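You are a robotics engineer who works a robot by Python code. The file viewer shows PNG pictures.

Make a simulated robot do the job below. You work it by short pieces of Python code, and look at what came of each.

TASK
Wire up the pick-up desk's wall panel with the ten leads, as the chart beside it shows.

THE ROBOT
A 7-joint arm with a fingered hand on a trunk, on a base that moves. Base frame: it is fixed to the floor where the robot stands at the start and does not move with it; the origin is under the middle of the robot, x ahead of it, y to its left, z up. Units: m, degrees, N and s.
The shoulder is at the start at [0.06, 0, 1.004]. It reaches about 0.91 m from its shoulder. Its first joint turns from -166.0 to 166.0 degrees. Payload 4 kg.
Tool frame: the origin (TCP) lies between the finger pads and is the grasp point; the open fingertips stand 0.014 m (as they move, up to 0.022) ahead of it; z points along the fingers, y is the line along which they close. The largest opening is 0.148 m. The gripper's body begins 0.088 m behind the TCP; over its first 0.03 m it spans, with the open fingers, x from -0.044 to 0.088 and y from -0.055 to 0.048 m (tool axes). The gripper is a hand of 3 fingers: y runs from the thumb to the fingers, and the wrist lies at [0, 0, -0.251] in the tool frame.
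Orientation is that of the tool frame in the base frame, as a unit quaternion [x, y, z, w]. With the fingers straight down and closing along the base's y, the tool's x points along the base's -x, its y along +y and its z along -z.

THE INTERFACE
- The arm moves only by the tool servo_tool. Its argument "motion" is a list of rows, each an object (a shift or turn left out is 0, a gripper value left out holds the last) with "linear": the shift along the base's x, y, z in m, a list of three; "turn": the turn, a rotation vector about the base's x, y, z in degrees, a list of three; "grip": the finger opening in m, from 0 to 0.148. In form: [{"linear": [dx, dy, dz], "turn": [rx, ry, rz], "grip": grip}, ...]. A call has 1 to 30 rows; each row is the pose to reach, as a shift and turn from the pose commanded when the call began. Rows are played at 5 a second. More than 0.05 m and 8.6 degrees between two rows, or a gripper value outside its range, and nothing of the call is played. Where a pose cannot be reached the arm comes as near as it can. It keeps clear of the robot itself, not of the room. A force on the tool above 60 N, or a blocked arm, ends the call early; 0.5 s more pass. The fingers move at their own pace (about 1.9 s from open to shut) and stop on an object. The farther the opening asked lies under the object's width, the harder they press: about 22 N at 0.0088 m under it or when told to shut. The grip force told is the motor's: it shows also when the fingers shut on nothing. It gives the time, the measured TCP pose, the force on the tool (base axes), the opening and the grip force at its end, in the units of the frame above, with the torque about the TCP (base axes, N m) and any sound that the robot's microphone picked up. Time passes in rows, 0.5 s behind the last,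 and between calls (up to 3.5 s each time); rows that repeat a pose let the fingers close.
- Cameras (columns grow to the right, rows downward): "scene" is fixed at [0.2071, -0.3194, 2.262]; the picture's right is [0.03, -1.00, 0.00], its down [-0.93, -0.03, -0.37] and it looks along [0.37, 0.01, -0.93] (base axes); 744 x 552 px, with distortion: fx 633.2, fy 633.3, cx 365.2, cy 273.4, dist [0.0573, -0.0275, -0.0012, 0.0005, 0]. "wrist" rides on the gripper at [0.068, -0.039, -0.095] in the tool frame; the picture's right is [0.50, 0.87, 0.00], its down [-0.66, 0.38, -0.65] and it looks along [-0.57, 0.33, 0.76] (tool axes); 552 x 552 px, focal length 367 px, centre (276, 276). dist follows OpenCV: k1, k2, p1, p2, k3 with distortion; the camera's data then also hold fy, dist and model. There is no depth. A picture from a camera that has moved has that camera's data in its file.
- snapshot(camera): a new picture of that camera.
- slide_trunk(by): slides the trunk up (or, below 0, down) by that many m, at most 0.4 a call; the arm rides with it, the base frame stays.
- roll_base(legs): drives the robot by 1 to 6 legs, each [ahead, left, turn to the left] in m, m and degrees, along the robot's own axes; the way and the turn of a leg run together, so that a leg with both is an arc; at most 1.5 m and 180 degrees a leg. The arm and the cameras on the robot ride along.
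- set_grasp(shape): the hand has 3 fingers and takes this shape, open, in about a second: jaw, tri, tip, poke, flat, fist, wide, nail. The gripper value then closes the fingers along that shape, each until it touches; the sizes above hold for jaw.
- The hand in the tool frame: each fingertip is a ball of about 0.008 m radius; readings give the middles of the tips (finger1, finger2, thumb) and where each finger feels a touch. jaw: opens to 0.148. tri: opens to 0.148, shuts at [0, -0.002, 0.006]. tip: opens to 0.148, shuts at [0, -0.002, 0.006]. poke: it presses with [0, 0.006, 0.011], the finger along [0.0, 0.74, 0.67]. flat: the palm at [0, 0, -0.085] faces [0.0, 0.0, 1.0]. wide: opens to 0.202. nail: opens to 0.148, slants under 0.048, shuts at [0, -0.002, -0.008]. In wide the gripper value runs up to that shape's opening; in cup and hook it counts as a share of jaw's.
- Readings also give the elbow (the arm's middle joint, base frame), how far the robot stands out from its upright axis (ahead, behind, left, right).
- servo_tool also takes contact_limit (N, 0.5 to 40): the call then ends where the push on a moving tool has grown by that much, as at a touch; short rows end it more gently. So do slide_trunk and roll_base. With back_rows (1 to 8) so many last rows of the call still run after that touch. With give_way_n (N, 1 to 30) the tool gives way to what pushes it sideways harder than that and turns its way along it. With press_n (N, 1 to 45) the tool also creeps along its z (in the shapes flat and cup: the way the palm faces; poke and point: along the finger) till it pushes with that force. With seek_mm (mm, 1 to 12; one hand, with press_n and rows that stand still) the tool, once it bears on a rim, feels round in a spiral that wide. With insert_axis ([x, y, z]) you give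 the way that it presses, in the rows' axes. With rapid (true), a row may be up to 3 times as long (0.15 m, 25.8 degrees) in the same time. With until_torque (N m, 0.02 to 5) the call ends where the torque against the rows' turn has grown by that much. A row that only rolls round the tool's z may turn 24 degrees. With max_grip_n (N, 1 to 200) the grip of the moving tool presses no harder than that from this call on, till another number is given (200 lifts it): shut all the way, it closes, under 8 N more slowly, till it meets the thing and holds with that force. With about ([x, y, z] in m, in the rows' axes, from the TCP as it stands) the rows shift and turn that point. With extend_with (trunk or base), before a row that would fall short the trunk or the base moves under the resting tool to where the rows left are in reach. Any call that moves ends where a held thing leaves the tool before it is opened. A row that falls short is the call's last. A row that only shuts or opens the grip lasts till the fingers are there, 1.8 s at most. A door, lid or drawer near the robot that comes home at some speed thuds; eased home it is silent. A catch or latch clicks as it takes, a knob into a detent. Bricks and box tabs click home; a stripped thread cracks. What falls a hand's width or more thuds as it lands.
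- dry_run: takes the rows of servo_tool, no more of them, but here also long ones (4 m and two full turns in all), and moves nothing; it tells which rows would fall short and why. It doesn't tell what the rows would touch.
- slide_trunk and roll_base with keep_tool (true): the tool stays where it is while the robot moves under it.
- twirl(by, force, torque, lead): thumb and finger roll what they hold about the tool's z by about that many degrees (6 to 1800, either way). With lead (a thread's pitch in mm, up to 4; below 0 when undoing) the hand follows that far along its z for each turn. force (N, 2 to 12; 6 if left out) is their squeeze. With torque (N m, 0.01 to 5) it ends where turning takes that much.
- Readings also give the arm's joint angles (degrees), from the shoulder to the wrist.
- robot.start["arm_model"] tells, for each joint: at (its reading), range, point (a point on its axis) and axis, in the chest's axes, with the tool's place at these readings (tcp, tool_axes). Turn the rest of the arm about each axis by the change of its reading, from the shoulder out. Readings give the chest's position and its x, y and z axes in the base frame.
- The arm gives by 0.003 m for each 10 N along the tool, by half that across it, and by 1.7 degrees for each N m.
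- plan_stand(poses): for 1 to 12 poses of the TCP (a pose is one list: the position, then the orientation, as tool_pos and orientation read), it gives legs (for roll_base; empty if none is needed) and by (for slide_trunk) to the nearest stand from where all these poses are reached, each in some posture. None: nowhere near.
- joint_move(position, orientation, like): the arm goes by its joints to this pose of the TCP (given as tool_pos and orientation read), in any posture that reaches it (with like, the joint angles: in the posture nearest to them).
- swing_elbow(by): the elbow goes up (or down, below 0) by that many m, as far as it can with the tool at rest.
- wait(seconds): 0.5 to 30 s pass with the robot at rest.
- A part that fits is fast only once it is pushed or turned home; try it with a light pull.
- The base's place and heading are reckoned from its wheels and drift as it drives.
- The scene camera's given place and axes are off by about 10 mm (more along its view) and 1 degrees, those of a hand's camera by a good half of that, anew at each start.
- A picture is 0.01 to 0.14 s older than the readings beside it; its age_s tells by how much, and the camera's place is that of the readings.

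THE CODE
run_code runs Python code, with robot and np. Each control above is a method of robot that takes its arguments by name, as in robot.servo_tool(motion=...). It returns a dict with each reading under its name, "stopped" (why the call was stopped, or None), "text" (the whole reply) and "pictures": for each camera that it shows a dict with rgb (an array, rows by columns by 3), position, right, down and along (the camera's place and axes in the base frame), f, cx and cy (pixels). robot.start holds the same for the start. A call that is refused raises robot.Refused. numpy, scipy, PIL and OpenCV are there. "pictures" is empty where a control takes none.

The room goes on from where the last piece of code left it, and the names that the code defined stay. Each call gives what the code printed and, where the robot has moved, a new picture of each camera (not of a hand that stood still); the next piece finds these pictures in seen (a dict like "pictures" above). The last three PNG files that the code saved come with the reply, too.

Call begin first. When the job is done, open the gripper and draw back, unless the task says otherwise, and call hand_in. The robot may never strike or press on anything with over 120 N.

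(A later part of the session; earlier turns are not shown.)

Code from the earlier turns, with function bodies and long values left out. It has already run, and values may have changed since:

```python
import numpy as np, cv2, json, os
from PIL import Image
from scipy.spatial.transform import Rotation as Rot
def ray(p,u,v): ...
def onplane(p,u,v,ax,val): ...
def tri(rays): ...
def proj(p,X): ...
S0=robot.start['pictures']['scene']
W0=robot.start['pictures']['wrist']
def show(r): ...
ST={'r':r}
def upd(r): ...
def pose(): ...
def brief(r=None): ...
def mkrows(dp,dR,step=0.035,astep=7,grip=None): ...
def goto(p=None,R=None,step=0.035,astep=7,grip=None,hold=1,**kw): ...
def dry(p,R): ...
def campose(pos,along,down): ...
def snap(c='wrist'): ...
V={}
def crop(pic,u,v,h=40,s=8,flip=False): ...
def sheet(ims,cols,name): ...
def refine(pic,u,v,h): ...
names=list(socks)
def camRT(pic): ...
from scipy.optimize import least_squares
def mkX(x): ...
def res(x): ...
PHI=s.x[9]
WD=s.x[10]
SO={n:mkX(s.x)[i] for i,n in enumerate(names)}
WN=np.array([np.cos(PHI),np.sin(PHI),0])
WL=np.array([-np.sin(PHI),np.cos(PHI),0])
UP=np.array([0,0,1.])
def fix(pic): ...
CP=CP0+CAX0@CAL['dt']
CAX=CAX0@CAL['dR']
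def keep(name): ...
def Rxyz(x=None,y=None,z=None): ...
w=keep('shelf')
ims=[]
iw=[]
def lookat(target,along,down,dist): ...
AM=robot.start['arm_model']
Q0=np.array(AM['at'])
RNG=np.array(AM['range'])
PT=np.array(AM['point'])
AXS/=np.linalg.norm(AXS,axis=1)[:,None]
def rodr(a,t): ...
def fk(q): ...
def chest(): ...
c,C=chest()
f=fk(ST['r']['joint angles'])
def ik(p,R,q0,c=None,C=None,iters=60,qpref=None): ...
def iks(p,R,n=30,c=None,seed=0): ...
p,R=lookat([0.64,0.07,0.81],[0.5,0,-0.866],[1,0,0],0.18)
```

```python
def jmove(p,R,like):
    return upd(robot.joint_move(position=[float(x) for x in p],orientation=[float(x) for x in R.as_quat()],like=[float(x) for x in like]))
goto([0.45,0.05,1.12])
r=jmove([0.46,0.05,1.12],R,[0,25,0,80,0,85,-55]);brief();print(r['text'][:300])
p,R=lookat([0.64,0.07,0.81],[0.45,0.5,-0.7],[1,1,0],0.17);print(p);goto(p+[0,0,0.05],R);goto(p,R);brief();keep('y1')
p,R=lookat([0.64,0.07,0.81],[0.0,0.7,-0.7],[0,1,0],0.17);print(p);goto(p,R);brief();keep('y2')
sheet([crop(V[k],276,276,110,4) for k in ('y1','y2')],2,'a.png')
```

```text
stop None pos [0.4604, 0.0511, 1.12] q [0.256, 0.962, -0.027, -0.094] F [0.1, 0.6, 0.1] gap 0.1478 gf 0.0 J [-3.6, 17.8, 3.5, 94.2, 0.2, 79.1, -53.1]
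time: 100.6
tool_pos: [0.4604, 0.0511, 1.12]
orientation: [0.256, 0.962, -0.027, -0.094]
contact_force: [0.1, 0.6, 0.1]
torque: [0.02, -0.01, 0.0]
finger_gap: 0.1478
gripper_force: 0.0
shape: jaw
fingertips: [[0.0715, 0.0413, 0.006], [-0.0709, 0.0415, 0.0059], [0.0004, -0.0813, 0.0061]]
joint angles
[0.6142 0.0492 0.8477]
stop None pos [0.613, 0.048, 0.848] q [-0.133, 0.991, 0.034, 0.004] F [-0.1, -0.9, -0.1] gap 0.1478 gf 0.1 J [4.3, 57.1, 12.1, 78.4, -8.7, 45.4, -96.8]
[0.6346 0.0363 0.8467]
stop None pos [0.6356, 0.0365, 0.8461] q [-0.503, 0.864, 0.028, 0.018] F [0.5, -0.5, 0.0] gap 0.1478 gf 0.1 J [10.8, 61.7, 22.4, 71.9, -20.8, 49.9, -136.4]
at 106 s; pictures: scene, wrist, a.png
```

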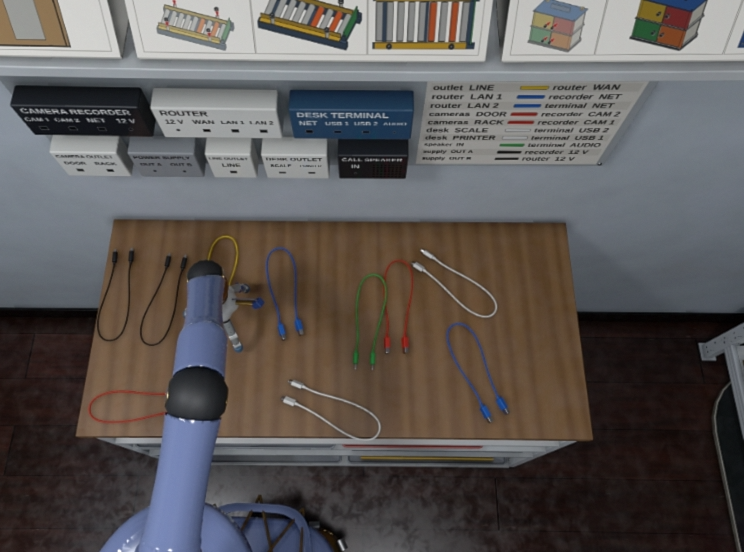

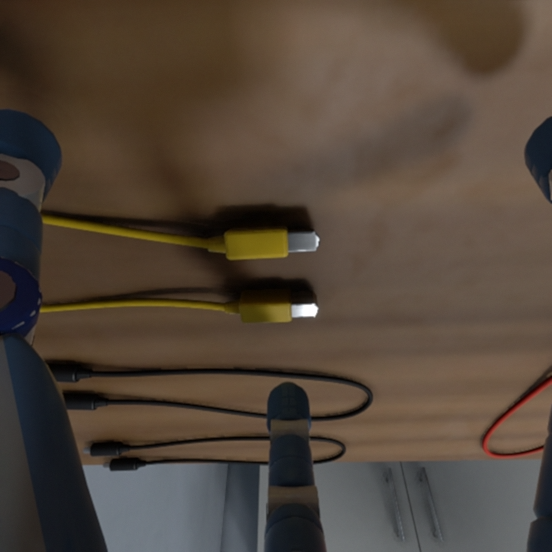

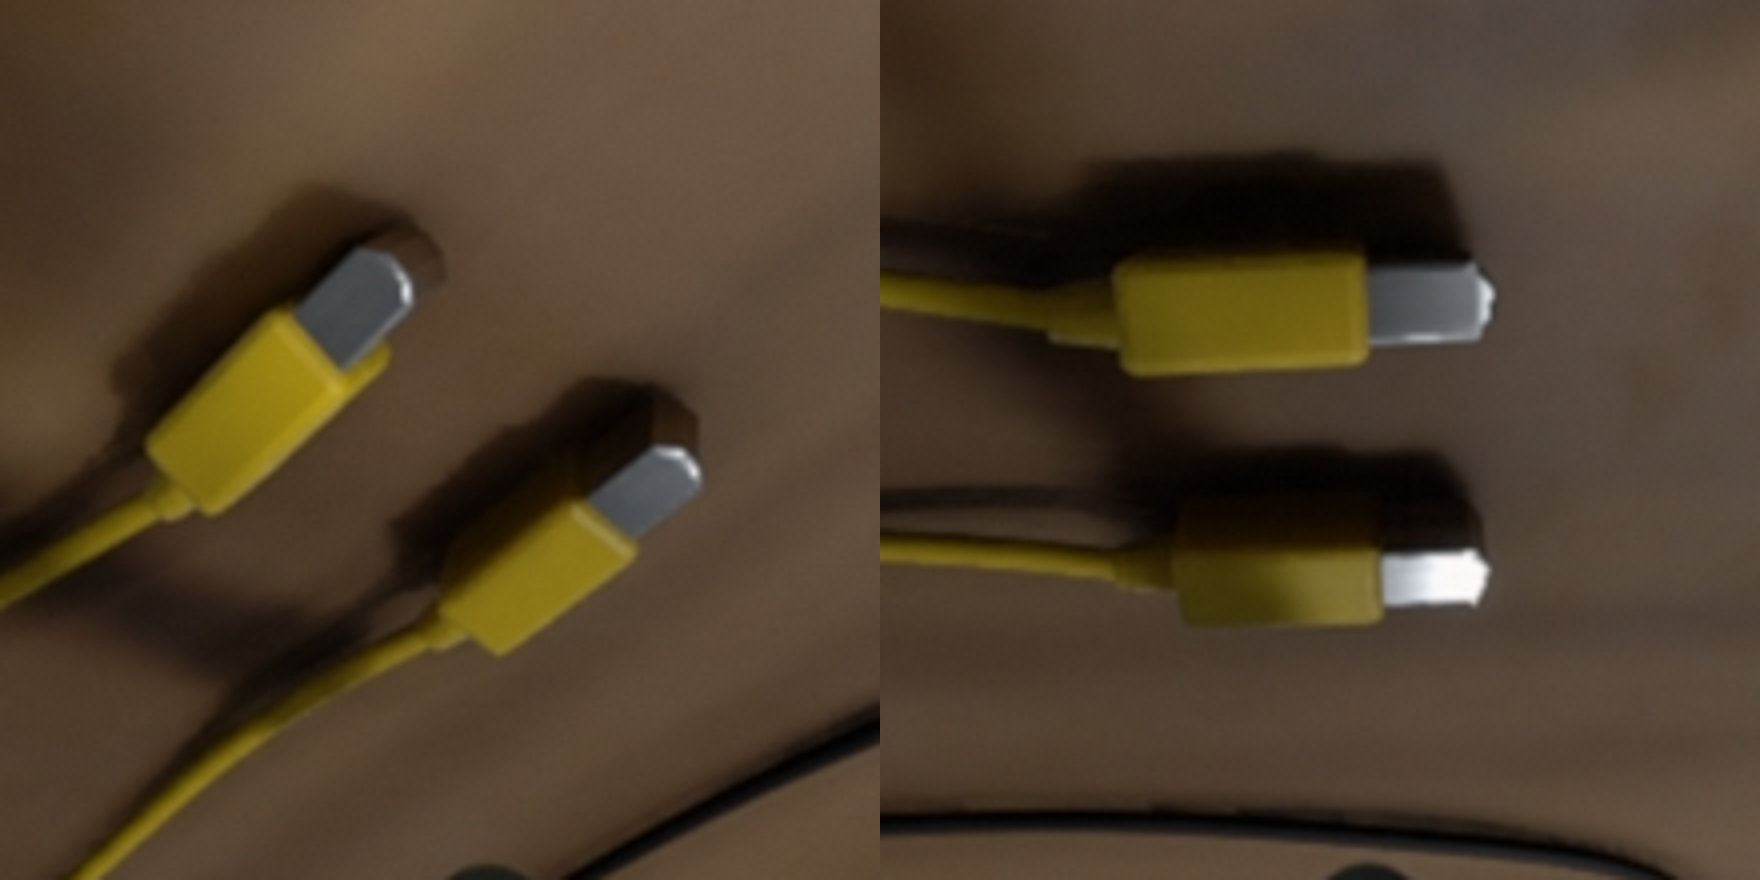

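```python
f0=lambda X,Y:ray(V['y0'],400-X/4-0.5,400-Y/4-0.5)
f1=lambda X,Y:ray(V['y1'],166+X/4-0.5,166+Y/4-0.5)
f2=lambda X,Y:ray(V['y2'],166+(X-880)/4-0.5,166+Y/4-0.5)
P={}
P['a_rl']=tri([f0(287,360),f1(500,657),f2(1183,627)])
P['a_rr']=tri([f0(380,360),f1(438,605),f2(1178,562)])
P['a_fl']=tri([f0(290,530),f1(639,548),f2(1385,625)])
P['a_fr']=tri([f0(385,530),f1(580,498),f2(1385,548)])
P['a_tip']=tri([f0(332,640),f1(693,455),f2(1490,572)])
P['b_r1']=tri([f0(650,330),f1(208,517),f2(1120,377)])
P['b_r2']=tri([f0(715,348),f1(143,447),f2(1113,258)])
P['b_f1']=tri([f0(672,505),f1(348,385),f2(1367,363)])
P['b_f2']=tri([f0(742,522),f1(283,310),f2(1365,252)])
P['b_f3']=tri([f0(606,550),f1(392,352)])
P['b_tip']=tri([f0(718,620),f1(403,265),f2(1495,298)])
for k in P: print(k,P[k][0],np.round(P[k][1],4))
d=lambda a,b:np.linalg.norm(P[a][0]-P[b][0])
print(d('a_rl','a_fl'),d('a_fl','a_fr'),d('b_r1','b_f1'),d('b_f1','b_f2'),d('b_f1','b_f3'))
```

```text
a_rl [0.6589 0.0975 0.8164] [0.0002 0.0006 0.0005]
a_rr [0.6588 0.0857 0.8154] [0.0006 0.0006 0.0003]
a_fl [0.6336 0.0951 0.8172] [0.0001 0.0001 0.0001]
a_fr [0.634  0.0841 0.8152] [0.0007 0.0008 0.0008]
a_tip [0.6208 0.0898 0.8139] [0.0002 0.0005 0.0006]
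b_r1 [0.6616 0.0518 0.8191] [0.0005 0.0007 0.0005]
b_r2 [0.6627 0.0425 0.8128] [0.0005 0.0012 0.0011]
b_f1 [0.6365 0.0504 0.8187] [0.0004 0.0005 0.0004]
b_f2 [0.637  0.0413 0.813 ] [0.0003 0.0011 0.0008]
b_f3 [0.6358 0.0572 0.8088] [0.0004 0.0004]
b_tip [0.6235 0.0455 0.8147] [0.0006 0.001  0.0007]
0.025436714260478013 0.01114433631727854 0.02517243160141713 0.010735203066747741 0.012048819746463593
at 106 s; pictures: none, as the robot has not moved
```

```python
def plen(pts): 
    X=np.array([onplane(S0,70+u/3,210+v/3,2,0.80) for u,v in pts]);return np.linalg.norm(np.diff(X,axis=0),axis=1).sum()
print('yellow',plen([(402,350),(403,300),(410,260),(413,180),(418,125),(435,92),(465,78),(490,88),(502,125),(495,180),(470,260),(458,300),(456,348)]))
print('blue',plen([(642,390),(630,340),(620,295),(595,210),(590,160),(603,125),(630,114),(660,128),(677,170),(678,240),(678,300),(683,330),(694,376)]))
print('black',plen([(298,130),(292,175),(270,220),(230,290),(213,350),(218,390),(245,406),(275,392),(300,345),(320,270),(328,210),(337,178),(347,133)]))
print('white',plen([(655,514),(700,532),(760,555),(840,578),(900,605),(928,645),(915,682),(880,690),(835,672),(760,625),(680,582),(635,565)]))
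print('red',plen([(378,541),(325,549),(260,551),(160,544),(95,556),(62,590),(75,622),(125,637),(210,628),(280,610),(330,603),(382,596)]))
print('green',plen([(856,478),(858,425),(863,380),(862,290),(870,225),(890,198),(920,193),(945,220),(946,275),(925,360),(910,425),(908,480)]))
goto(pose()[0]+[0,0,0.08])
Rdown=Rxyz(x=[-1,0,0],z=[0,0,-1])
goto([0.57,0.0,0.90],Rdown,grip=0.03)
goto([0.57,0.0,0.83])
r=upd(robot.servo_tool(motion=mkrows(np.array([0,0,-0.025]),Rot.identity(),0.002),contact_limit=2));brief();print(r['fingertips'],r['text'][-600:])
r=upd(robot.wait(seconds=0.5));print(r['text'])
```

```text
yellow 0.5128236966962297
blue 0.5114160827447604
black 0.5103102361544124
white 0.5044949796331631
red 0.5061668085742465
green 0.517429329201583
goto err 0.0034 0.2
stop stopped in row 9: the force on the tool changed by as much as was asked; the commanded pose now lies on the row's line, as far along as the tool got pos [0.5692, -0.0005, 0.8151] q [-0.001, 1.0, 0.001, -0.001] F [0.5, -0.4, 1.4] gap 0.0307 gf 0.1 J [4.6, 54.6, 6.2, 90.6, -8.5, 35.5, -84.0]
[[0.02, 0.0107, 0.0066], [-0.0196, 0.0121, 0.0057], [-0.0005, -0.0229, 0.0063]] -0.0213, 0.0068, 0.0148], [-0.0023, -0.0245, 0.0146]]
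joint angles: [4.6, 54.6, 6.2, 90.6, -8.5, 35.5, -84.0]
elbow: [0.3549, -0.02, 1.3101]
joints allow a turn about the tool's z of: [300.0, -120.0]
trunk travel left (down, up): [-0.579, 0.011]
robot x, y, heading: [-0.0015, -0.0022, 0.0]
stands out: [0.63, 0.285, 0.308, 0.261]
chest position: [-0.0007, -0.0001, 1.1448]
chest axes: [[1.0, 0.0, -0.0001], [0.0, 1.0, -0.0001], [0.0001, 0.0001, 1.0]]
stopped in row 9: the force on the tool changed by as much as was asked; the commanded pose now lies on the row's line, as far along as the tool got
time: 113.1
tool_pos: [0.5692, -0.0005, 0.8151]
orientation: [-0.001, 1.0, 0.001, -0.001]
contact_force: [-0.4, -0.5, 0.6]
mean force: [-0.12, -0.1, 1.04]
torque: [0.0, 0.02, -0.01]
finger_gap: 0.0304
gripper_force: 0.0
shape: jaw
fingertips: [[0.02, 0.0107, 0.0066], [-0.0207, 0.0113, 0.0061], [-0.0005, -0.0229, 0.0063]]
touch: [-, -, [-0.003, -0.0238, 0.0146]]
joint angles: [4.6, 54.6, 6.2, 90.6, -8.5, 35.5, -84.0]
elbow: [0.3549, -0.02, 1.3101]
trunk travel left (down, up): [-0.579, 0.011]
robot x, y, heading: [-0.0015, -0.0022, 0.0]
stands out: [0.63, 0.285, 0.308, 0.261]
chest position: [-0.0007, -0.0001, 1.1448]
chest axes: [[1.0, 0.0, -0.0001], [0.0, 1.0, 0.0], [0.0001, 0.0, 1.0]]
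at 113 s; pictures: scene, wrist
```

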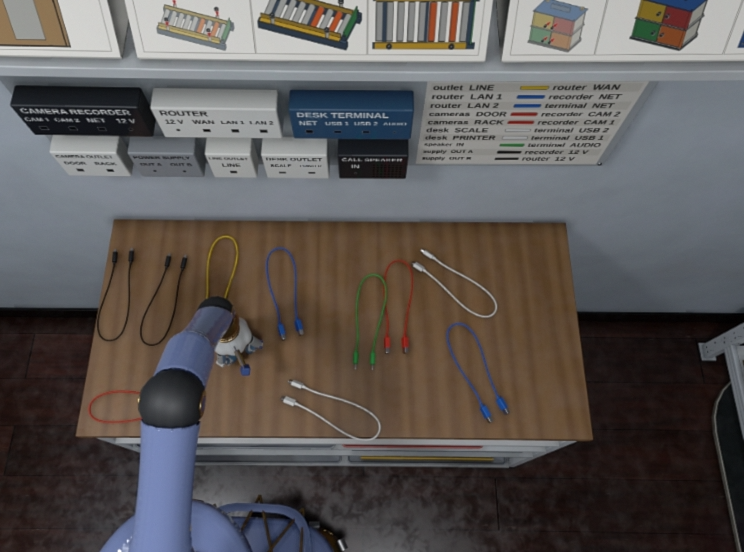

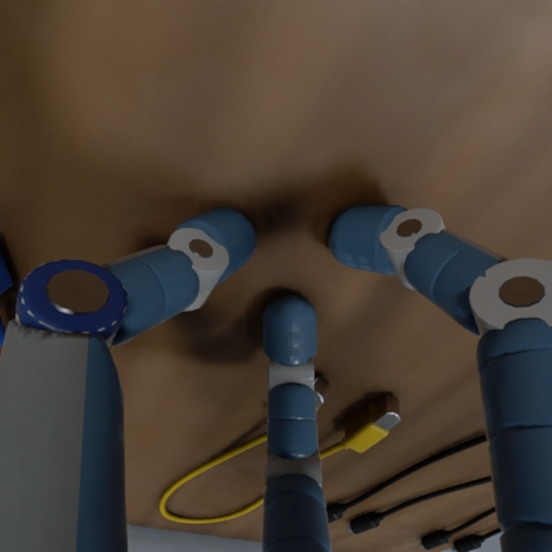

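```python
TZ=0.8003
W0f=fix(W0)
for uv in [(65,185),(250,262),(500,360),(365,509),(83,460)]: print(onplane(W0f,*uv,2,TZ))
for uv in [(480,384),(66,399)]: pass
goto([0.57,0.0,0.93],Rdown,grip=0.11)
print(onplane(V['y0'],402,463,2,0.805),onplane(V['y0'],457,465,2,0.805),onplane(V['y0'],300,531,2,0.8))
p,R=lookat([0.79,0.18,0.805],[0.85,0.1,-0.45],[0,0,1],0.18);print(p,dry(p,R))
goto(p+[0,0,0.05],R);goto(p,R);brief();keep('k0')
p,R=lookat([0.79,0.18,0.805],[0.5,0.6,-0.6],[0.0,0.2,1],0.19);print(p,dry(p,R))
```

```text
[ 0.3815 -0.3605  0.8003]
[ 0.379  -0.191   0.8003]
[0.3653 0.1551 0.8003]
[0.8907 0.3624 0.8003]
[ 0.9289 -0.2428  0.8003]
[0.8044 0.1635 0.805 ] [0.8069 0.2045 0.805 ] [0.9112 0.0925 0.8   ]
[0.7378 0.1793 0.8347] every row is in reach
fingertips at the last pose, as now bent (base frame): [[0.706, 0.23, 0.819], [0.799, 0.186, 0.853], [0.718, 0.121, 0.819]]
goto err 0.003 0.4
stop None pos [0.737, 0.1771, 0.8349] q [0.198, 0.962, 0.056, 0.178] F [0.1, 0.4, 0.5] gap 0.1093 gf 0.1 J [-16.4, 69.0, -1.0, 57.4, -5.2, 32.7, -46.7]
[0.7507 0.1417 0.8486] every row is in reach
fingertips at the last pose, as now bent (base frame): [[0.691, 0.147, 0.83], [0.786, 0.193, 0.854], [0.78, 0.085, 0.842]]
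at 118 s; pictures: scene, wrist
```

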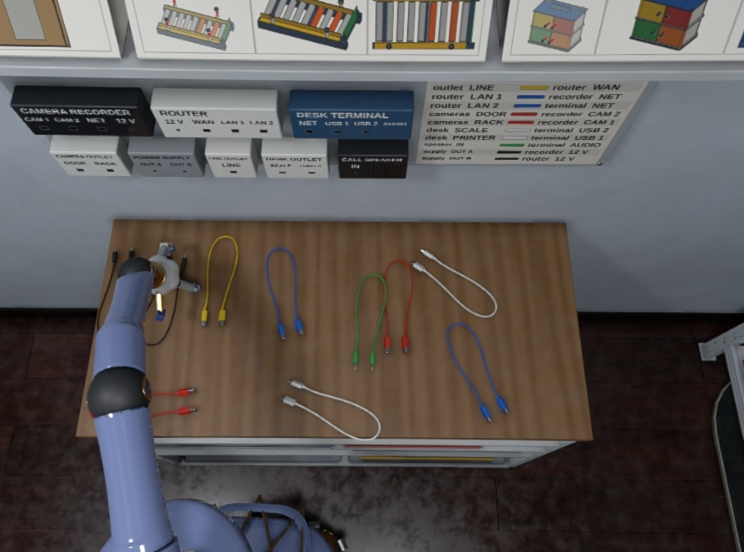

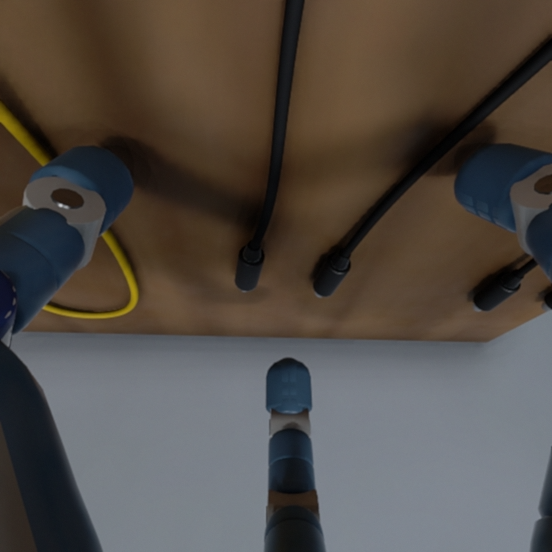

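```python
goto(pose()[0]+[0,0,0.08])
p,R=campose([0.56,0.05,1.21],[1,0,0],[0,0,1]);goto(p,R,grip=0.148)
r=upd(robot.roll_base(legs=[[0.05,-0.01,0]]));brief();print(r['robot x, y, heading'],r['stands out'])
SO0={k:v.copy() for k,v in SO.items()};PHI0=PHI
def fingermask(pic):
    hsv=cv2.cvtColor(pic['rgb'],cv2.COLOR_RGB2HSV)
    return None
ROUND=('spk','audio','outa','outb','r12','ro12')
def detect(pic,ns=None,tol=9):
    out=[]
    for n in (ns or names):
        u,v=proj(pic,SO[n]);dist=np.linalg.norm(SO[n]-pic['position'])
        if not(25<u<527 and 25<v<527): continue
        h=int((0.0065 if n in ROUND else 0.0105)*367/dist)+2
        uu,vv=refine(pic,u,v,h+3);uu,vv=refine(pic,uu,vv,h)
        if np.hypot(uu-u,vv-v)<tol: out.append((n,uu,vv,uu-u,vv-v))
    return out
def reloc(pics,ns):
    global SO,PHI,WN,WL,WD
    O=[(pic,)+d for pic in pics for d in detect(pic,ns)]
    for o in O: print(o[1],round(o[4],1),round(o[5],1),end='; ')
    c0=np.array([0.86,0,0])
    def T(x,X): return Rot.from_rotvec([0,0,x[2]]).apply(X-c0)+c0+[x[0],x[1],0]
    s=least_squares(lambda x:np.concatenate([proj(o[0],T(x,SO[o[1]]))-o[2:4] for o in O]),np.zeros(3),loss='cauchy',f_scale=1,x_scale=0.001)
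    print('\nshift',s.x[:2],np.degrees(s.x[2]),'res',np.median(np.abs(s.fun)))
    SO={k:T(s.x,v) for k,v in SO.items()};PHI+=s.x[2]
    WN=np.array([np.cos(PHI),np.sin(PHI),0]);WL=np.array([-np.sin(PHI),np.cos(PHI),0]);WD=SO['line']@WN
pics=[]
for i,v in enumerate([([0.63,0.15,1.19],[1,0,0],[0,0,1]),([0.63,0.0,1.19],[1,0,0],[0,0,1]),([0.63,-0.15,1.19],[1,0,0],[0,0,1])]):
    goto(*campose(*v),hold=2);pics.append(keep(f'r{i}'))
reloc(pics,['door','rack','outa','outb','line','scale','printer','ro12','wan','lan1','lan2'])
```

```text
stop None pos [0.7314, 0.0471, 1.2111] q [0.232, 0.881, 0.106, 0.398] F [-0.5, 0.3, 0.1] gap 0.1481 gf 0.0 J [-15.0, 15.1, -9.3, 96.2, -8.2, 20.8, -47.0]
[0.0527, -0.0101, 0.1] [0.751, 0.322, 0.308, 0.271]
goto err 0.0035 0.3
goto err 0.0046 0.1
rack -1.7 1.5; outa -1.4 1.5; outb -1.2 1.5; ro12 -1.1 0.9; outa 5.9 -6.0; outb 0.9 -1.2; line 1.0 -1.1; scale 1.0 -1.0; ro12 1.1 -1.6; lan1 1.3 -1.3; lan2 1.1 -1.1; line 1.4 2.6; scale 1.8 2.3; printer 1.5 2.1; wan 1.1 2.6; lan1 1.1 2.4; lan2 1.0 2.2; 
shift [-0.0008  0.0004] 0.7998921004939317 res 1.0883833684039814
at 127 s; pictures: scene, wrist
```

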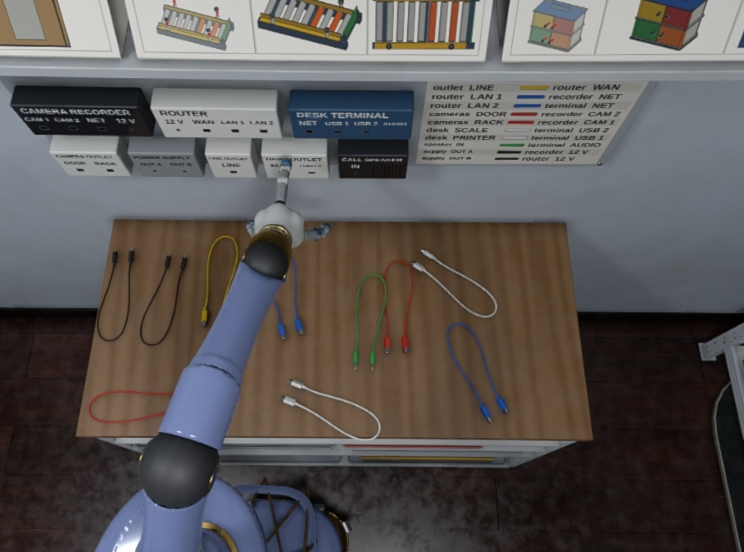

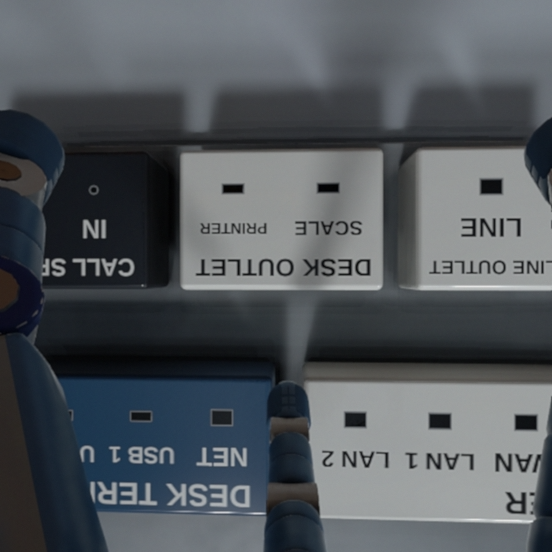

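```python
SO={k:v+[-0.0008,0.0004,0] for k,v in SO0.items()};PHI=PHI0
WN=np.array([np.cos(PHI),np.sin(PHI),0]);WL=np.array([-np.sin(PHI),np.cos(PHI),0]);WD=SO['line']@WN
cum=np.zeros(3);p00=pose()[0]
for d in [[0,0,0],[0,0.003,0],[0,-0.003,0],[0,0,0.003],[0,0,-0.003],[0,0.02,0],[0,-0.02,0],[0,0.001,0],[0,-0.001,0],[0,0,0.02],[0,0,-0.02]]:
    r=upd(robot.servo_tool(motion=[{'linear':d}]*2));cum+=d
    pic=keep('t');u,v=refine(pic,*refine(pic,*proj(pic,SO['scale']),18),17)
    print(cum*1000,'meas',((pose()[0]-p00-cum)*1000).round(1),'cam',((pic['position']-p00-cum)*1000).round(1),'px',round(u+cum[1]*367/0.232,2),round(v+cum[2]*367/0.232,2),r['orientation'])
```

```text
[0. 0. 0.] meas [-0.1  0.3  0. ] cam [-119.3   -6.8   -0.1] px 327.49 187.53 [0.233, 0.88, 0.105, 0.4]
[0. 3. 0.] meas [ 0.6 -2.3  0.9] cam [-120.3   -7.    -2.1] px 328.0 188.48 [0.233, 0.88, 0.105, 0.4]
[0. 0. 0.] meas [ 0.  -1.6  2.2] cam [-119.7   -8.2   -1.7] px 328.4 188.51 [0.233, 0.88, 0.105, 0.4]
[0. 0. 3.] meas [-0.1 -2.   1. ] cam [-117.9   -7.3   -2.4] px 328.31 187.54 [0.233, 0.88, 0.105, 0.4]
[0. 0. 0.] meas [-0.2 -1.5  0.6] cam [-120.2   -9.    -1.7] px 327.83 189.28 [0.233, 0.88, 0.105, 0.4]
[ 0. 20.  0.] meas [-1.2 -2.2 -0.7] cam [-120.8   -8.7   -2.8] px 328.76 188.85 [0.233, 0.88, 0.105, 0.4]
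[0. 0. 0.] meas [-1.3 -1.5  1.3] cam [-120.6   -7.2   -1.4] px 327.42 188.43 [0.233, 0.88, 0.105, 0.4]
[0. 1. 0.] meas [-1.2 -2.   0.8] cam [-121.3   -8.3   -2.8] px 328.44 189.12 [0.233, 0.88, 0.105, 0.4]
[0. 0. 0.] meas [-0.6 -2.3  0.2] cam [-120.    -8.4   -2.6] px 329.14 188.21 [0.233, 0.88, 0.105, 0.4]
[ 0.  0. 20.] meas [-1.3 -2.5  0.6] cam [-119.3   -9.    -1.3] px 329.56 188.21 [0.233, 0.88, 0.105, 0.4]
[0. 0. 0.] meas [-1.8 -2.2 -1.1] cam [-120.8   -9.1   -3.1] px 329.1 189.95 [0.233, 0.88, 0.105, 0.4]
at 134 s; pictures: scene, wrist
```

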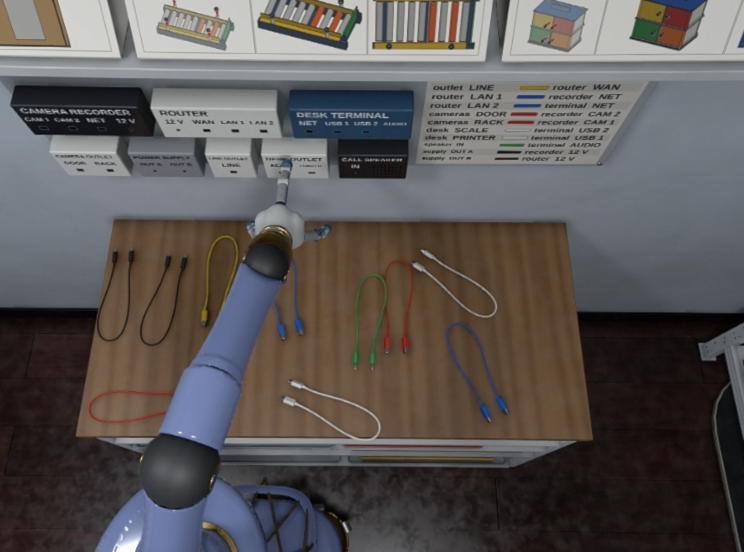

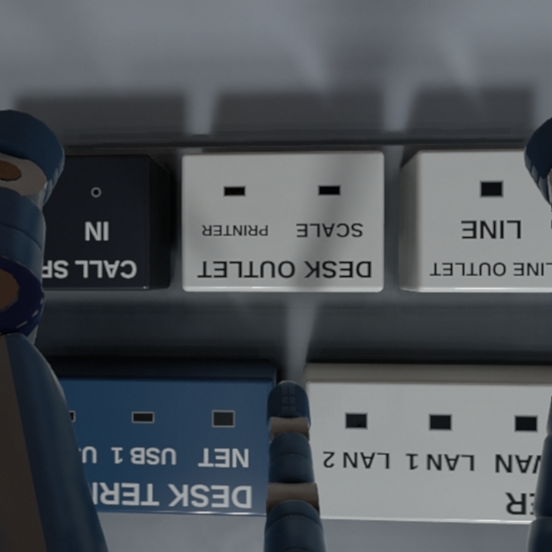

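```python
def keep(name=None):
    pic=fix(snap('wrist')); tp,_=pose()
    M=camRT(pic)[1]; tR=Rot.from_matrix(M@np.linalg.inv(CAX))
    tp2=pic['position']-tR.apply(CP); tp=(tp+tp2)/2
    pic['position']=tp+tR.apply(CP); pic['tp'],pic['tR']=tp,tR
    if name: V[name]=pic
    ST['pic']=pic
    return pic
RHO={'f1':np.array([0.866,0.5,0]),'f2':np.array([-0.866,0.5,0]),'th':np.array([0,-1.,0])}
def unit(v): v=np.array(v,float);return v/np.linalg.norm(v)
def graspR(e1,u,a,top='f1'):
    e1=unit(e1);u=unit(np.array(u)-e1*(np.array(u)@e1));a=np.radians(a)
    z=e1*np.sin(a)-u*np.cos(a);rho=e1*np.cos(a)+u*np.sin(a)
    A=np.array([RHO[top],np.cross([0,0,1],RHO[top]),[0,0,1]]).T;B=np.array([rho,np.cross(z,rho),z]).T
    return Rot.from_matrix(B@np.linalg.inv(A))
goto([0.66,0.0,1.1],None,grip=0.06)
R=graspR([1,-0.15,0],UP,55)
p=np.array([0.80,0.165,0.805])+R.apply([0,0,-0.03])+[0,0,0.03]
print(dry(p+[-0.05,0,0.1],R));goto(p+[-0.05,0,0.1],R);brief()
print(dry(p,R));goto(p,R);brief();keep('k1')
R2=graspR([1,-0.15,0],UP,25);p2=np.array([0.80,0.165,0.805])+R2.apply([0,0,-0.03])+[0,0,0.02];print(dry(p2,R2))
```

```text
goto err 0.0036 0.4
every row is in reach
fingertips at the last pose, as now bent (base frame): [[0.751, 0.166, 0.978], [0.715, 0.14, 0.934], [0.724, 0.207, 0.931]]
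stop None pos [0.7258, 0.1712, 0.9516] q [0.871, 0.166, 0.435, 0.154] F [0.7, -0.3, -0.4] gap 0.0593 gf 0.0 J [-7.7, 48.6, 25.5, 103.7, 58.3, -46.7, 14.5]
every row is in reach
fingertips at the last pose, as now bent (base frame): [[0.802, 0.164, 0.88], [0.764, 0.136, 0.833], [0.774, 0.201, 0.833]]
stop None pos [0.7758, 0.1681, 0.8516] q [0.872, 0.164, 0.435, 0.152] F [0.7, 0.4, -0.9] gap 0.0593 gf 0.1 J [-8.5, 66.2, 22.6, 87.7, 50.0, -45.3, 16.9]
every row is in reach
fingertips at the last pose, as now bent (base frame): [[0.824, 0.161, 0.864], [0.768, 0.136, 0.839], [0.777, 0.201, 0.839]]
at 141 s; pictures: scene, wrist
```

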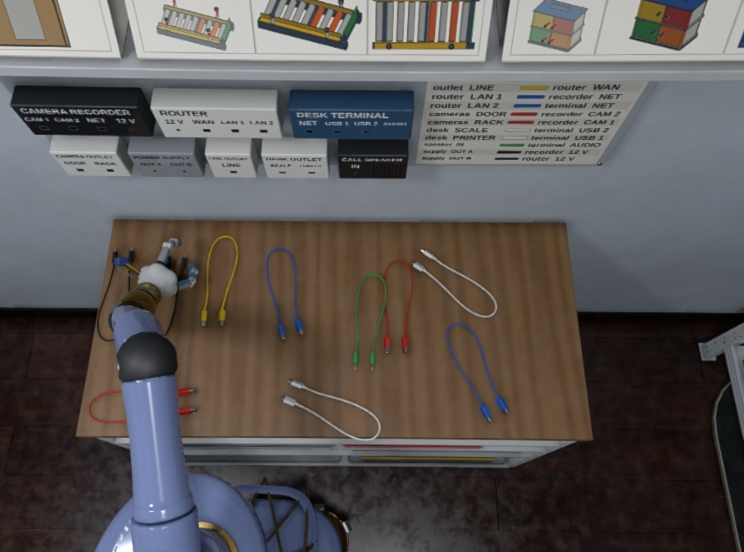

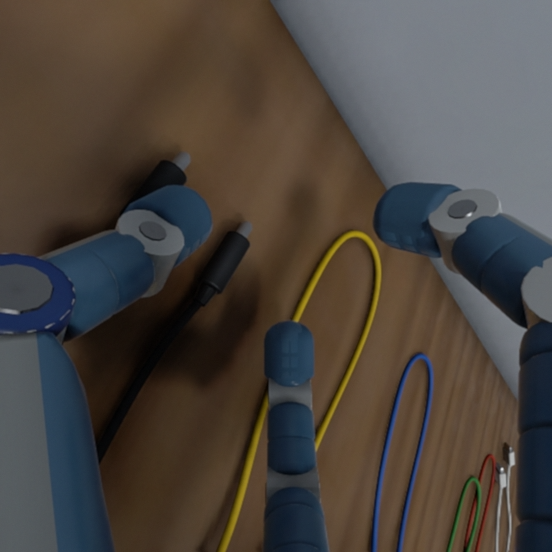

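```python
goto(p2,R2,grip=0.06);keep('k2')
from PIL import ImageDraw
PM={'rj':dict(L=0.025,W=0.0145,H=0.011,Ln=0.014,Wn=0.0117,Hn=0.008,Lb=0.007,Db=0.006,rnd=False),
    'dc':dict(L=0.024,W=0.010,H=0.010,Ln=0.0095,Wn=0.0055,Hn=0.0055,Lb=0.007,Db=0.006,rnd=True)}
def prism(x0,x1,W,H,rnd):
    if rnd: a=np.arange(16)*np.pi/8;yz=np.c_[np.cos(a)*W/2,np.sin(a)*H/2]
    else: yz=np.array([[1,1],[-1,1],[-1,-1],[1,-1]])*[W/2,H/2]
    return np.r_[np.c_[np.full(len(yz),x0),yz],np.c_[np.full(len(yz),x1),yz]]
def parts(m):
    return [prism(-m['L']/2,m['L']/2,m['W'],m['H'],m['rnd']),prism(m['L']/2,m['L']/2+m['Ln'],m['Wn'],m['Hn'],m['rnd']),prism(-m['L']/2-m['Lb'],-m['L']/2,m['Db'],m['Db'],True)]
def projN(p,X):
    X=np.atleast_2d(X)-p['position'];z=X@p['along'];x=X@p['right']/z;y=X@p['down']/z
    if p.get('dist') is not None:
        k1,k2,p1,p2,k3=p['dist'];r2=x*x+y*y;c=1+k1*r2+k2*r2*r2+k3*r2**3
        x,y=x*c+2*p1*x*y+p2*(r2+2*x*x),y*c+p1*(r2+2*y*y)+2*p2*x*y
    return np.c_[p['cx']+p['f']*x,p['cy']+p.get('fy',p['f'])*y]
def overlay(pic,kind=None,c=None,R=None,h=60,s=5,ctr=None,gain=None,marks=(),grid=True):
    if ctr is None: ctr=proj(pic,c)
    u0,v0=int(round(ctr[0]))-h,int(round(ctr[1]))-h
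    im=Image.fromarray(pic['rgb']).crop((u0,v0,u0+2*h,v0+2*h)).resize((2*h*s,2*h*s),Image.BICUBIC)
    a=np.asarray(im).astype(float)/255;g=gain or 0.7
    im=Image.fromarray((255*a**g).astype(np.uint8));d=ImageDraw.Draw(im)
    T=lambda q:[((x-u0+0.5)*s,(y-v0+0.5)*s) for x,y in q]
    if grid:
        for x in range((u0//20+1)*20,u0+2*h,20): X=(x-u0+0.5)*s;d.line([(X,0),(X,8)],fill='white');d.text((X+2,8),str(x),fill='white')
        for y in range((v0//20+1)*20,v0+2*h,20): Y=(y-v0+0.5)*s;d.line([(0,Y),(8,Y)],fill='white');d.text((10,Y-5),str(y),fill='white')
    if kind:
        m=PM[kind]
        for i,P in enumerate(parts(m)):
            q=projN(pic,c+R.apply(P));col=['cyan','magenta','cyan'][i]
            if len(P)==8:
                o=R.inv().apply(pic['position']-c)
                for f,n in [((0,1,2,3),(-1,0,0)),((4,5,6,7),(1,0,0)),((0,1,5,4),(0,0,1)),((1,2,6,5),(0,-1,0)),((2,3,7,6),(0,0,-1)),((3,0,4,7),(0,1,0))]:
                    if (o-P[f[0]])@n>0: d.line(T(q[list(f)+[f[0]]]),fill=col)
            else:
                hh=cv2.convexHull(q.astype(np.float32))[:,0];d.line(T(np.r_[hh,hh[:1]]),fill=col)
    for X in marks:
        x,y=T([proj(pic,X)])[0];d.line([(x-8,y),(x+8,y)],fill='lime');d.line([(x,y-8),(x,y+8)],fill='lime')
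    return im
def axR(e1,u=UP):
    e1=unit(e1);z=unit(np.array(u)-e1*(np.array(u)@e1));return Rot.from_matrix(np.array([e1,np.cross(z,e1),z]).T)
A=onplane(V['k1'],247,224,2,0.8053);B=onplane(V['k1'],211,288,2,0.8053);print(A,B,np.linalg.norm(A-B))
e=unit(A-B);c=B+e*0.012;Rp=axR(e)
sheet([overlay(V[k],'dc',c,Rp) for k in('k0','k1','k2')],3,'a.png')
```

```text
[0.8043 0.1639 0.8053] [0.7705 0.1643 0.8053] 0.033845526023678546
at 143 s; pictures: scene, wrist, a.png
```

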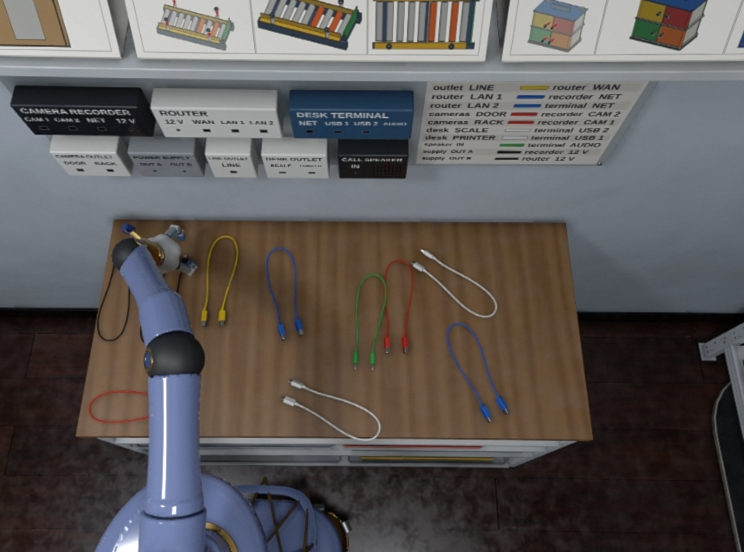

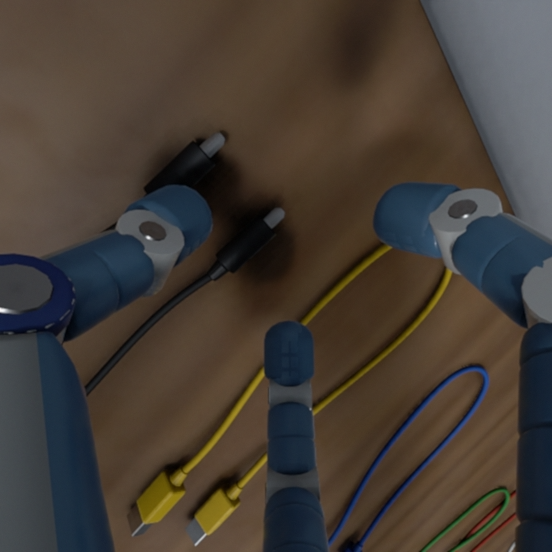

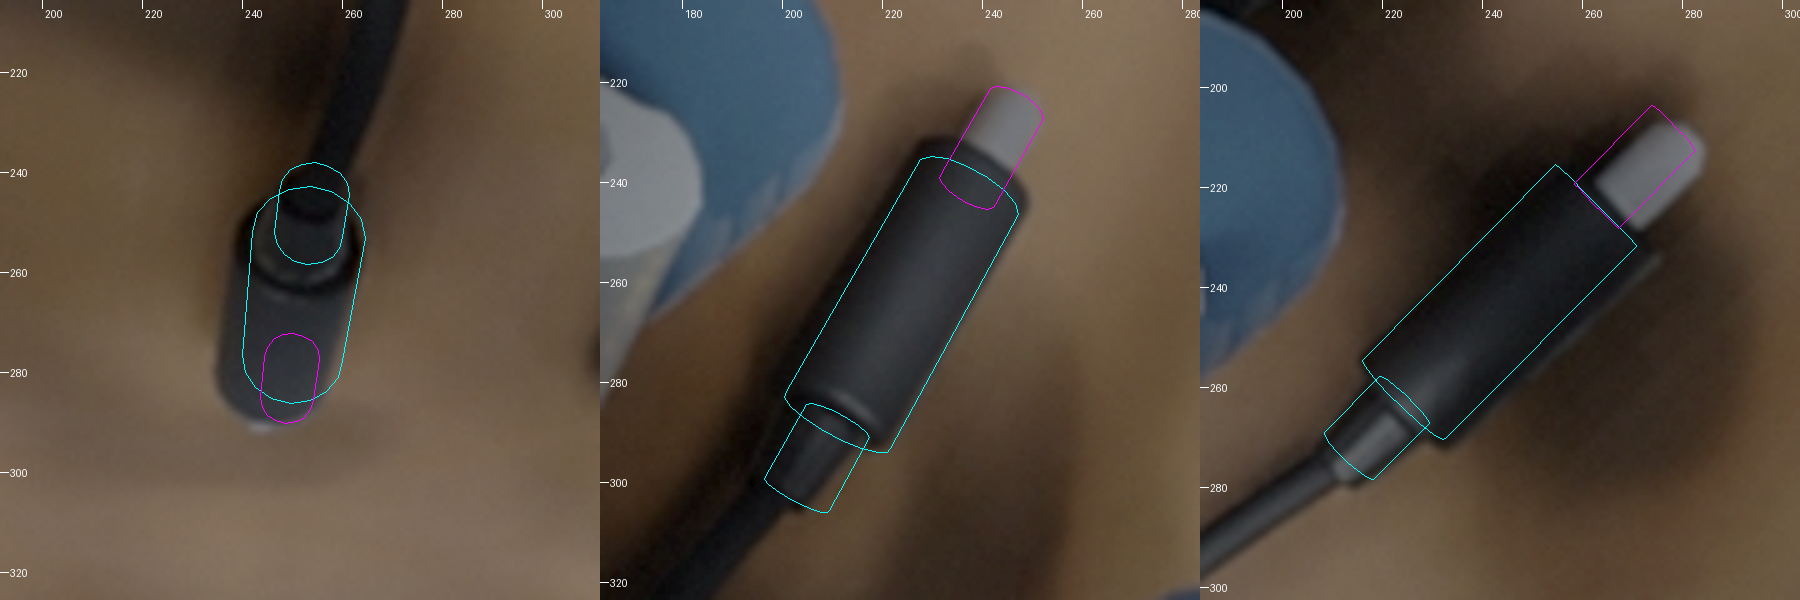

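```python
PM['dc'].update(L=0.025,W=0.011,H=0.011,Ln=0.010)
def mv(d=(0,0,0),turn=(0,0,0),step=0.01,astep=5,hold=1,grip=None,**kw):
    rows=mkrows(np.array(d,float),Rot.from_rotvec(np.array(turn,float),degrees=True),step,astep,grip)
    rows=(rows+[rows[-1]]*hold)[:30]
    return upd(robot.servo_tool(motion=rows,**kw))
def fine(p,R=None,n=2,tol=0.0007):
    for i in range(n):
        pic=keep();d=np.array(p)-pic['tp'];t=(R*pic['tR'].inv()).as_rotvec(degrees=True) if R is not None else np.zeros(3)
        if np.linalg.norm(d)<tol and np.linalg.norm(t)<0.4: break
        mv(d,t)
def tcp_for(mid,R,r,top='f1'):
    return np.array(mid)-R.apply(-RHO[top]*r/2+[0,0,0.006])
def touch():
    r=ST['r'];print('tips',r['fingertips'],'touch',r.get('touch'),'gap',r['finger_gap'],'gf',r['gripper_force'],'F',r['contact_force'],r.get('mean force'),'stop',r['stopped'])
    for l in r['text'].split('\n'):
        if any(w in l.lower() for w in('sound','click','thud','heard','seek','felt','sank')): print('>>',l)
c=np.array([0.784,0.1628,0.8058]);e=unit([1,-0.06,0])
R=graspR(e,UP,60);mid=c-e*0.005;mid[2]=TZ+0.0085
pg=tcp_for(mid,R,0.021)
goto(pg+[0,0,0.03],R,grip=0.026);fine(pg+[0,0,0.012],R);brief()
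pic=keep('g0');overlay(pic,'dc',c,axR(e),h=100,s=4).save('a.png')
```

```text
goto err 0.0031 0.4
stop None pos [0.78, 0.1638, 0.8324] q [0.843, 0.198, 0.479, 0.146] F [-0.4, 0.0, 0.1] gap 0.0265 gf 0.1 J [-8.5, 69.5, 19.0, 88.9, 35.0, -47.5, 27.6]
at 146 s; pictures: scene, wrist, a.png
```

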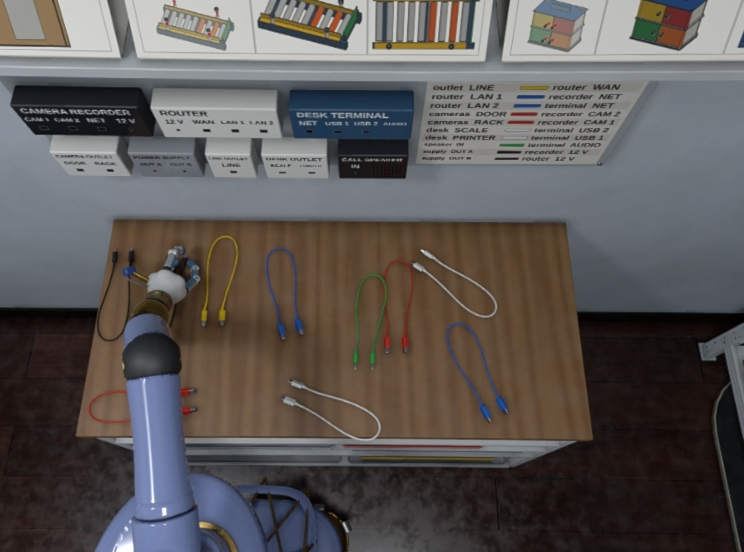

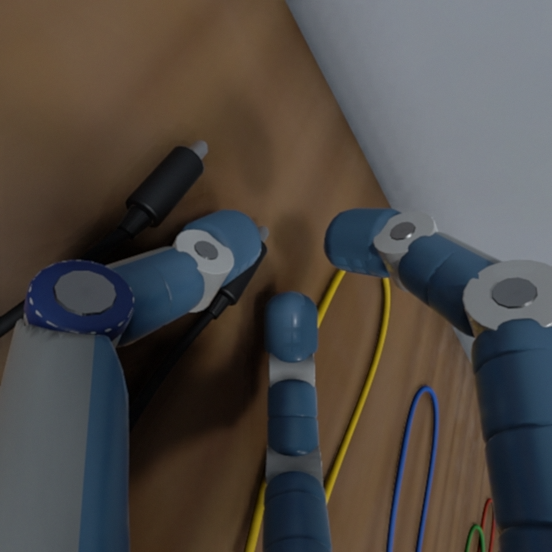

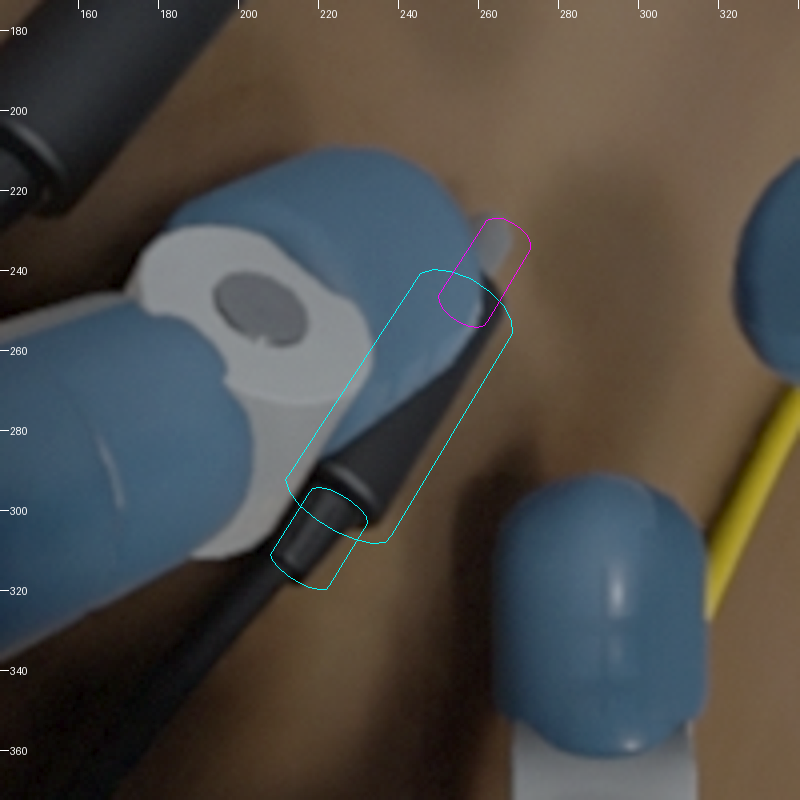

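```python
mv([0,0.001,0])
r=mv([0,0,-0.016],step=0.0015,contact_limit=1.5);brief();touch();print(pg)
i1=keep()
rows=[{'linear':[0,0,-0.0008*i],'grip':g} for i,g in enumerate([0.022,0.018,0.014],1)]+[{'linear':[0,0,-0.0024],'grip':0.0}]*6
r=upd(robot.servo_tool(motion=rows,max_grip_n=14));brief();touch()
i2=keep()
sheet([overlay(i,'dc',c,axR(e),h=100,s=4) for i in(i1,i2)],2,'a.png')
```

```text
stop stopped in row 10: the force on the tool changed by as much as was asked; the commanded pose now lies on the row's line, as far along as the tool got pos [0.7779, 0.164, 0.8205] q [0.843, 0.198, 0.479, 0.146] F [-0.3, 0.8, 1.8] gap 0.0266 gf 0.0 J [-8.9, 71.3, 18.8, 87.6, 34.3, -47.9, 28.1]
tips [[0.0177, 0.0112, 0.0063], [-0.0183, 0.011, 0.0061], [0.0, -0.0195, 0.0054]] touch [None, None, [-0.0053, -0.022, 0.0149]] gap 0.0266 gf 0.0 F [-0.3, 0.8, 1.8] None stop stopped in row 10: the force on the tool changed by as much as was asked; the commanded pose now lies on the row's line, as far along as the tool got
[0.7791 0.1631 0.8209]
stop None pos [0.7803, 0.1654, 0.8182] q [0.843, 0.198, 0.479, 0.146] F [-0.1, -1.1, -1.3] gap 0.0113 gf 5.9 J [-8.9, 71.6, 18.8, 87.3, 34.3, -47.9, 28.1]
tips [[0.004, 0.0008, 0.0024], [-0.0065, 0.0088, 0.0038], [-0.0001, -0.0124, 0.0047]] touch [None, [-0.0058, 0.0031, 0.0048], [-0.0027, -0.0068, 0.0062]] gap 0.0113 gf 5.9 F [-0.1, -1.1, -1.3] [0.07, 0.08, -0.04] stop None
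at 152 s; pictures: scene, wrist, a.png
```

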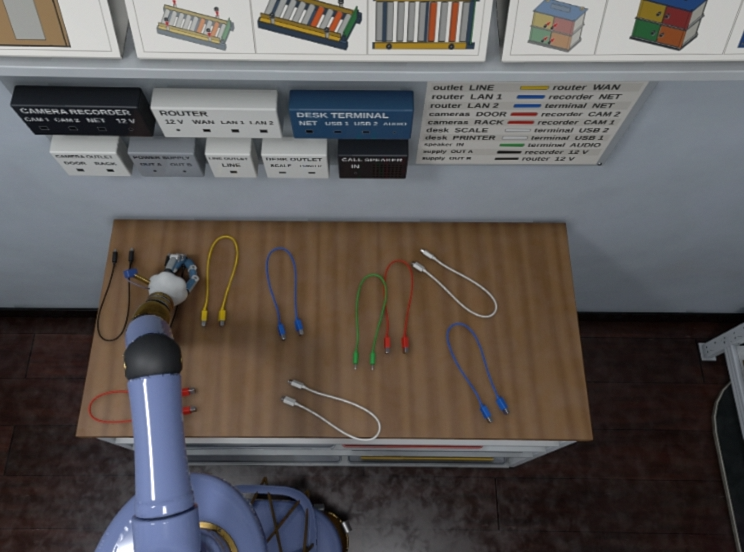

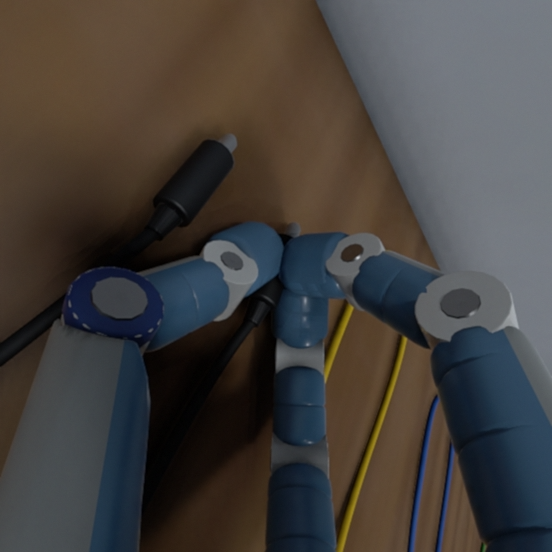

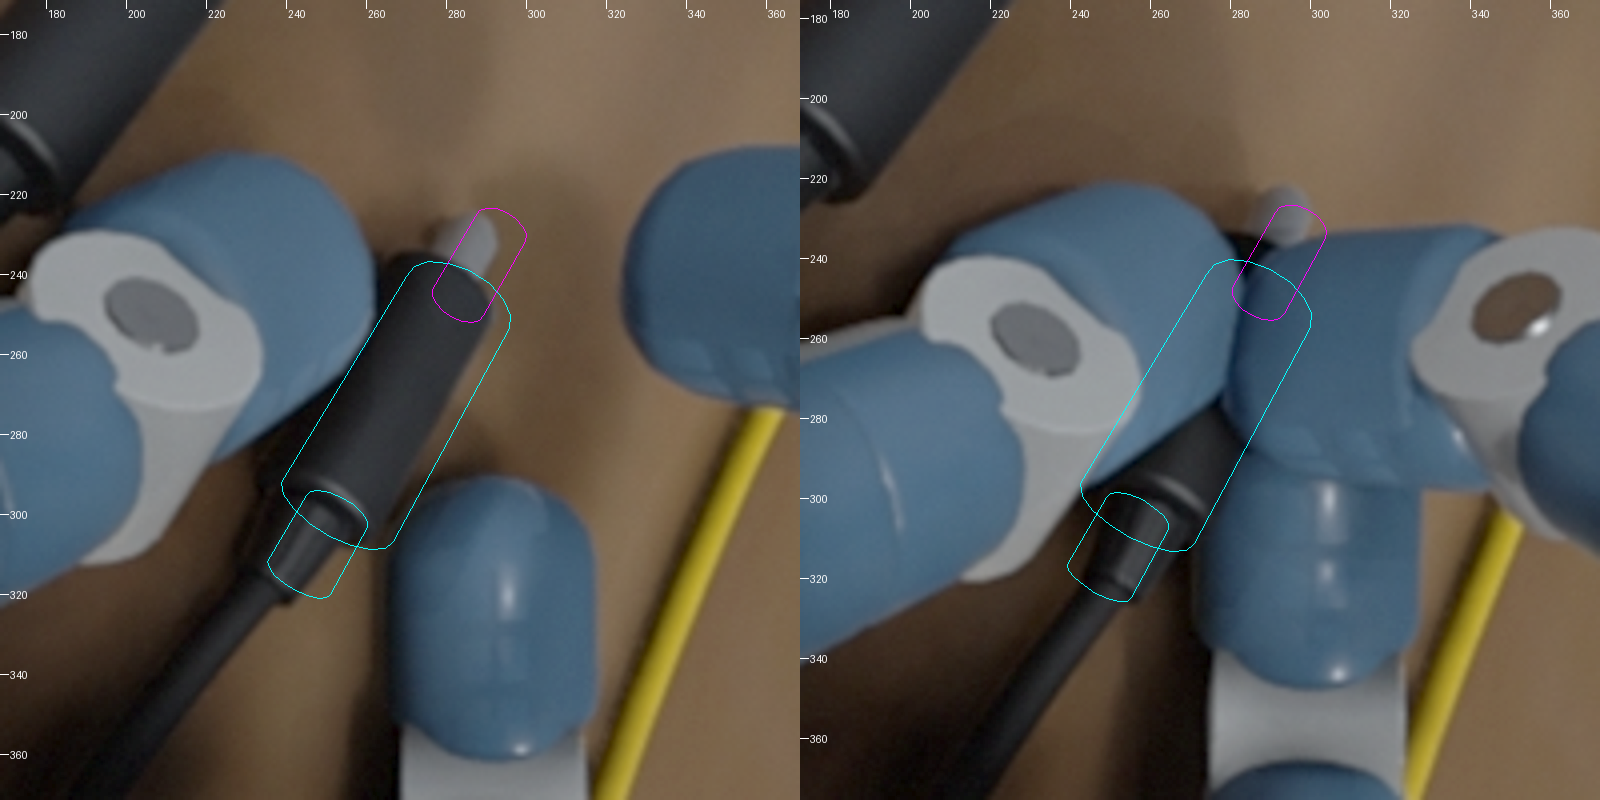

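```python
r=mv([0,0,0.02],step=0.003);touch();i1=keep()
r=mv([0,0,0.04],step=0.006);touch();i2=keep()
sheet([overlay(i,ctr=(285,270),h=100,s=4) for i in(i1,i2)],2,'a.png')
```

```text
tips [[0.004, 0.0008, 0.0024], [-0.0065, 0.0088, 0.0038], [-0.0001, -0.0124, 0.0047]] touch [None, [-0.0061, 0.0037, 0.0051], [-0.003, -0.0079, 0.0059]] gap 0.0108 gf 6.2 F [0.2, 0.2, -0.1] None stop None
tips [[0.004, 0.0008, 0.0024], [-0.0065, 0.0088, 0.0038], [-0.0001, -0.0124, 0.0047]] touch [None, [-0.0059, 0.0031, 0.0046], [-0.0032, -0.007, 0.0058]] gap 0.0108 gf 6.3 F [-0.2, -0.8, 1.2] None stop None
at 156 s; pictures: scene, wrist, a.png
```

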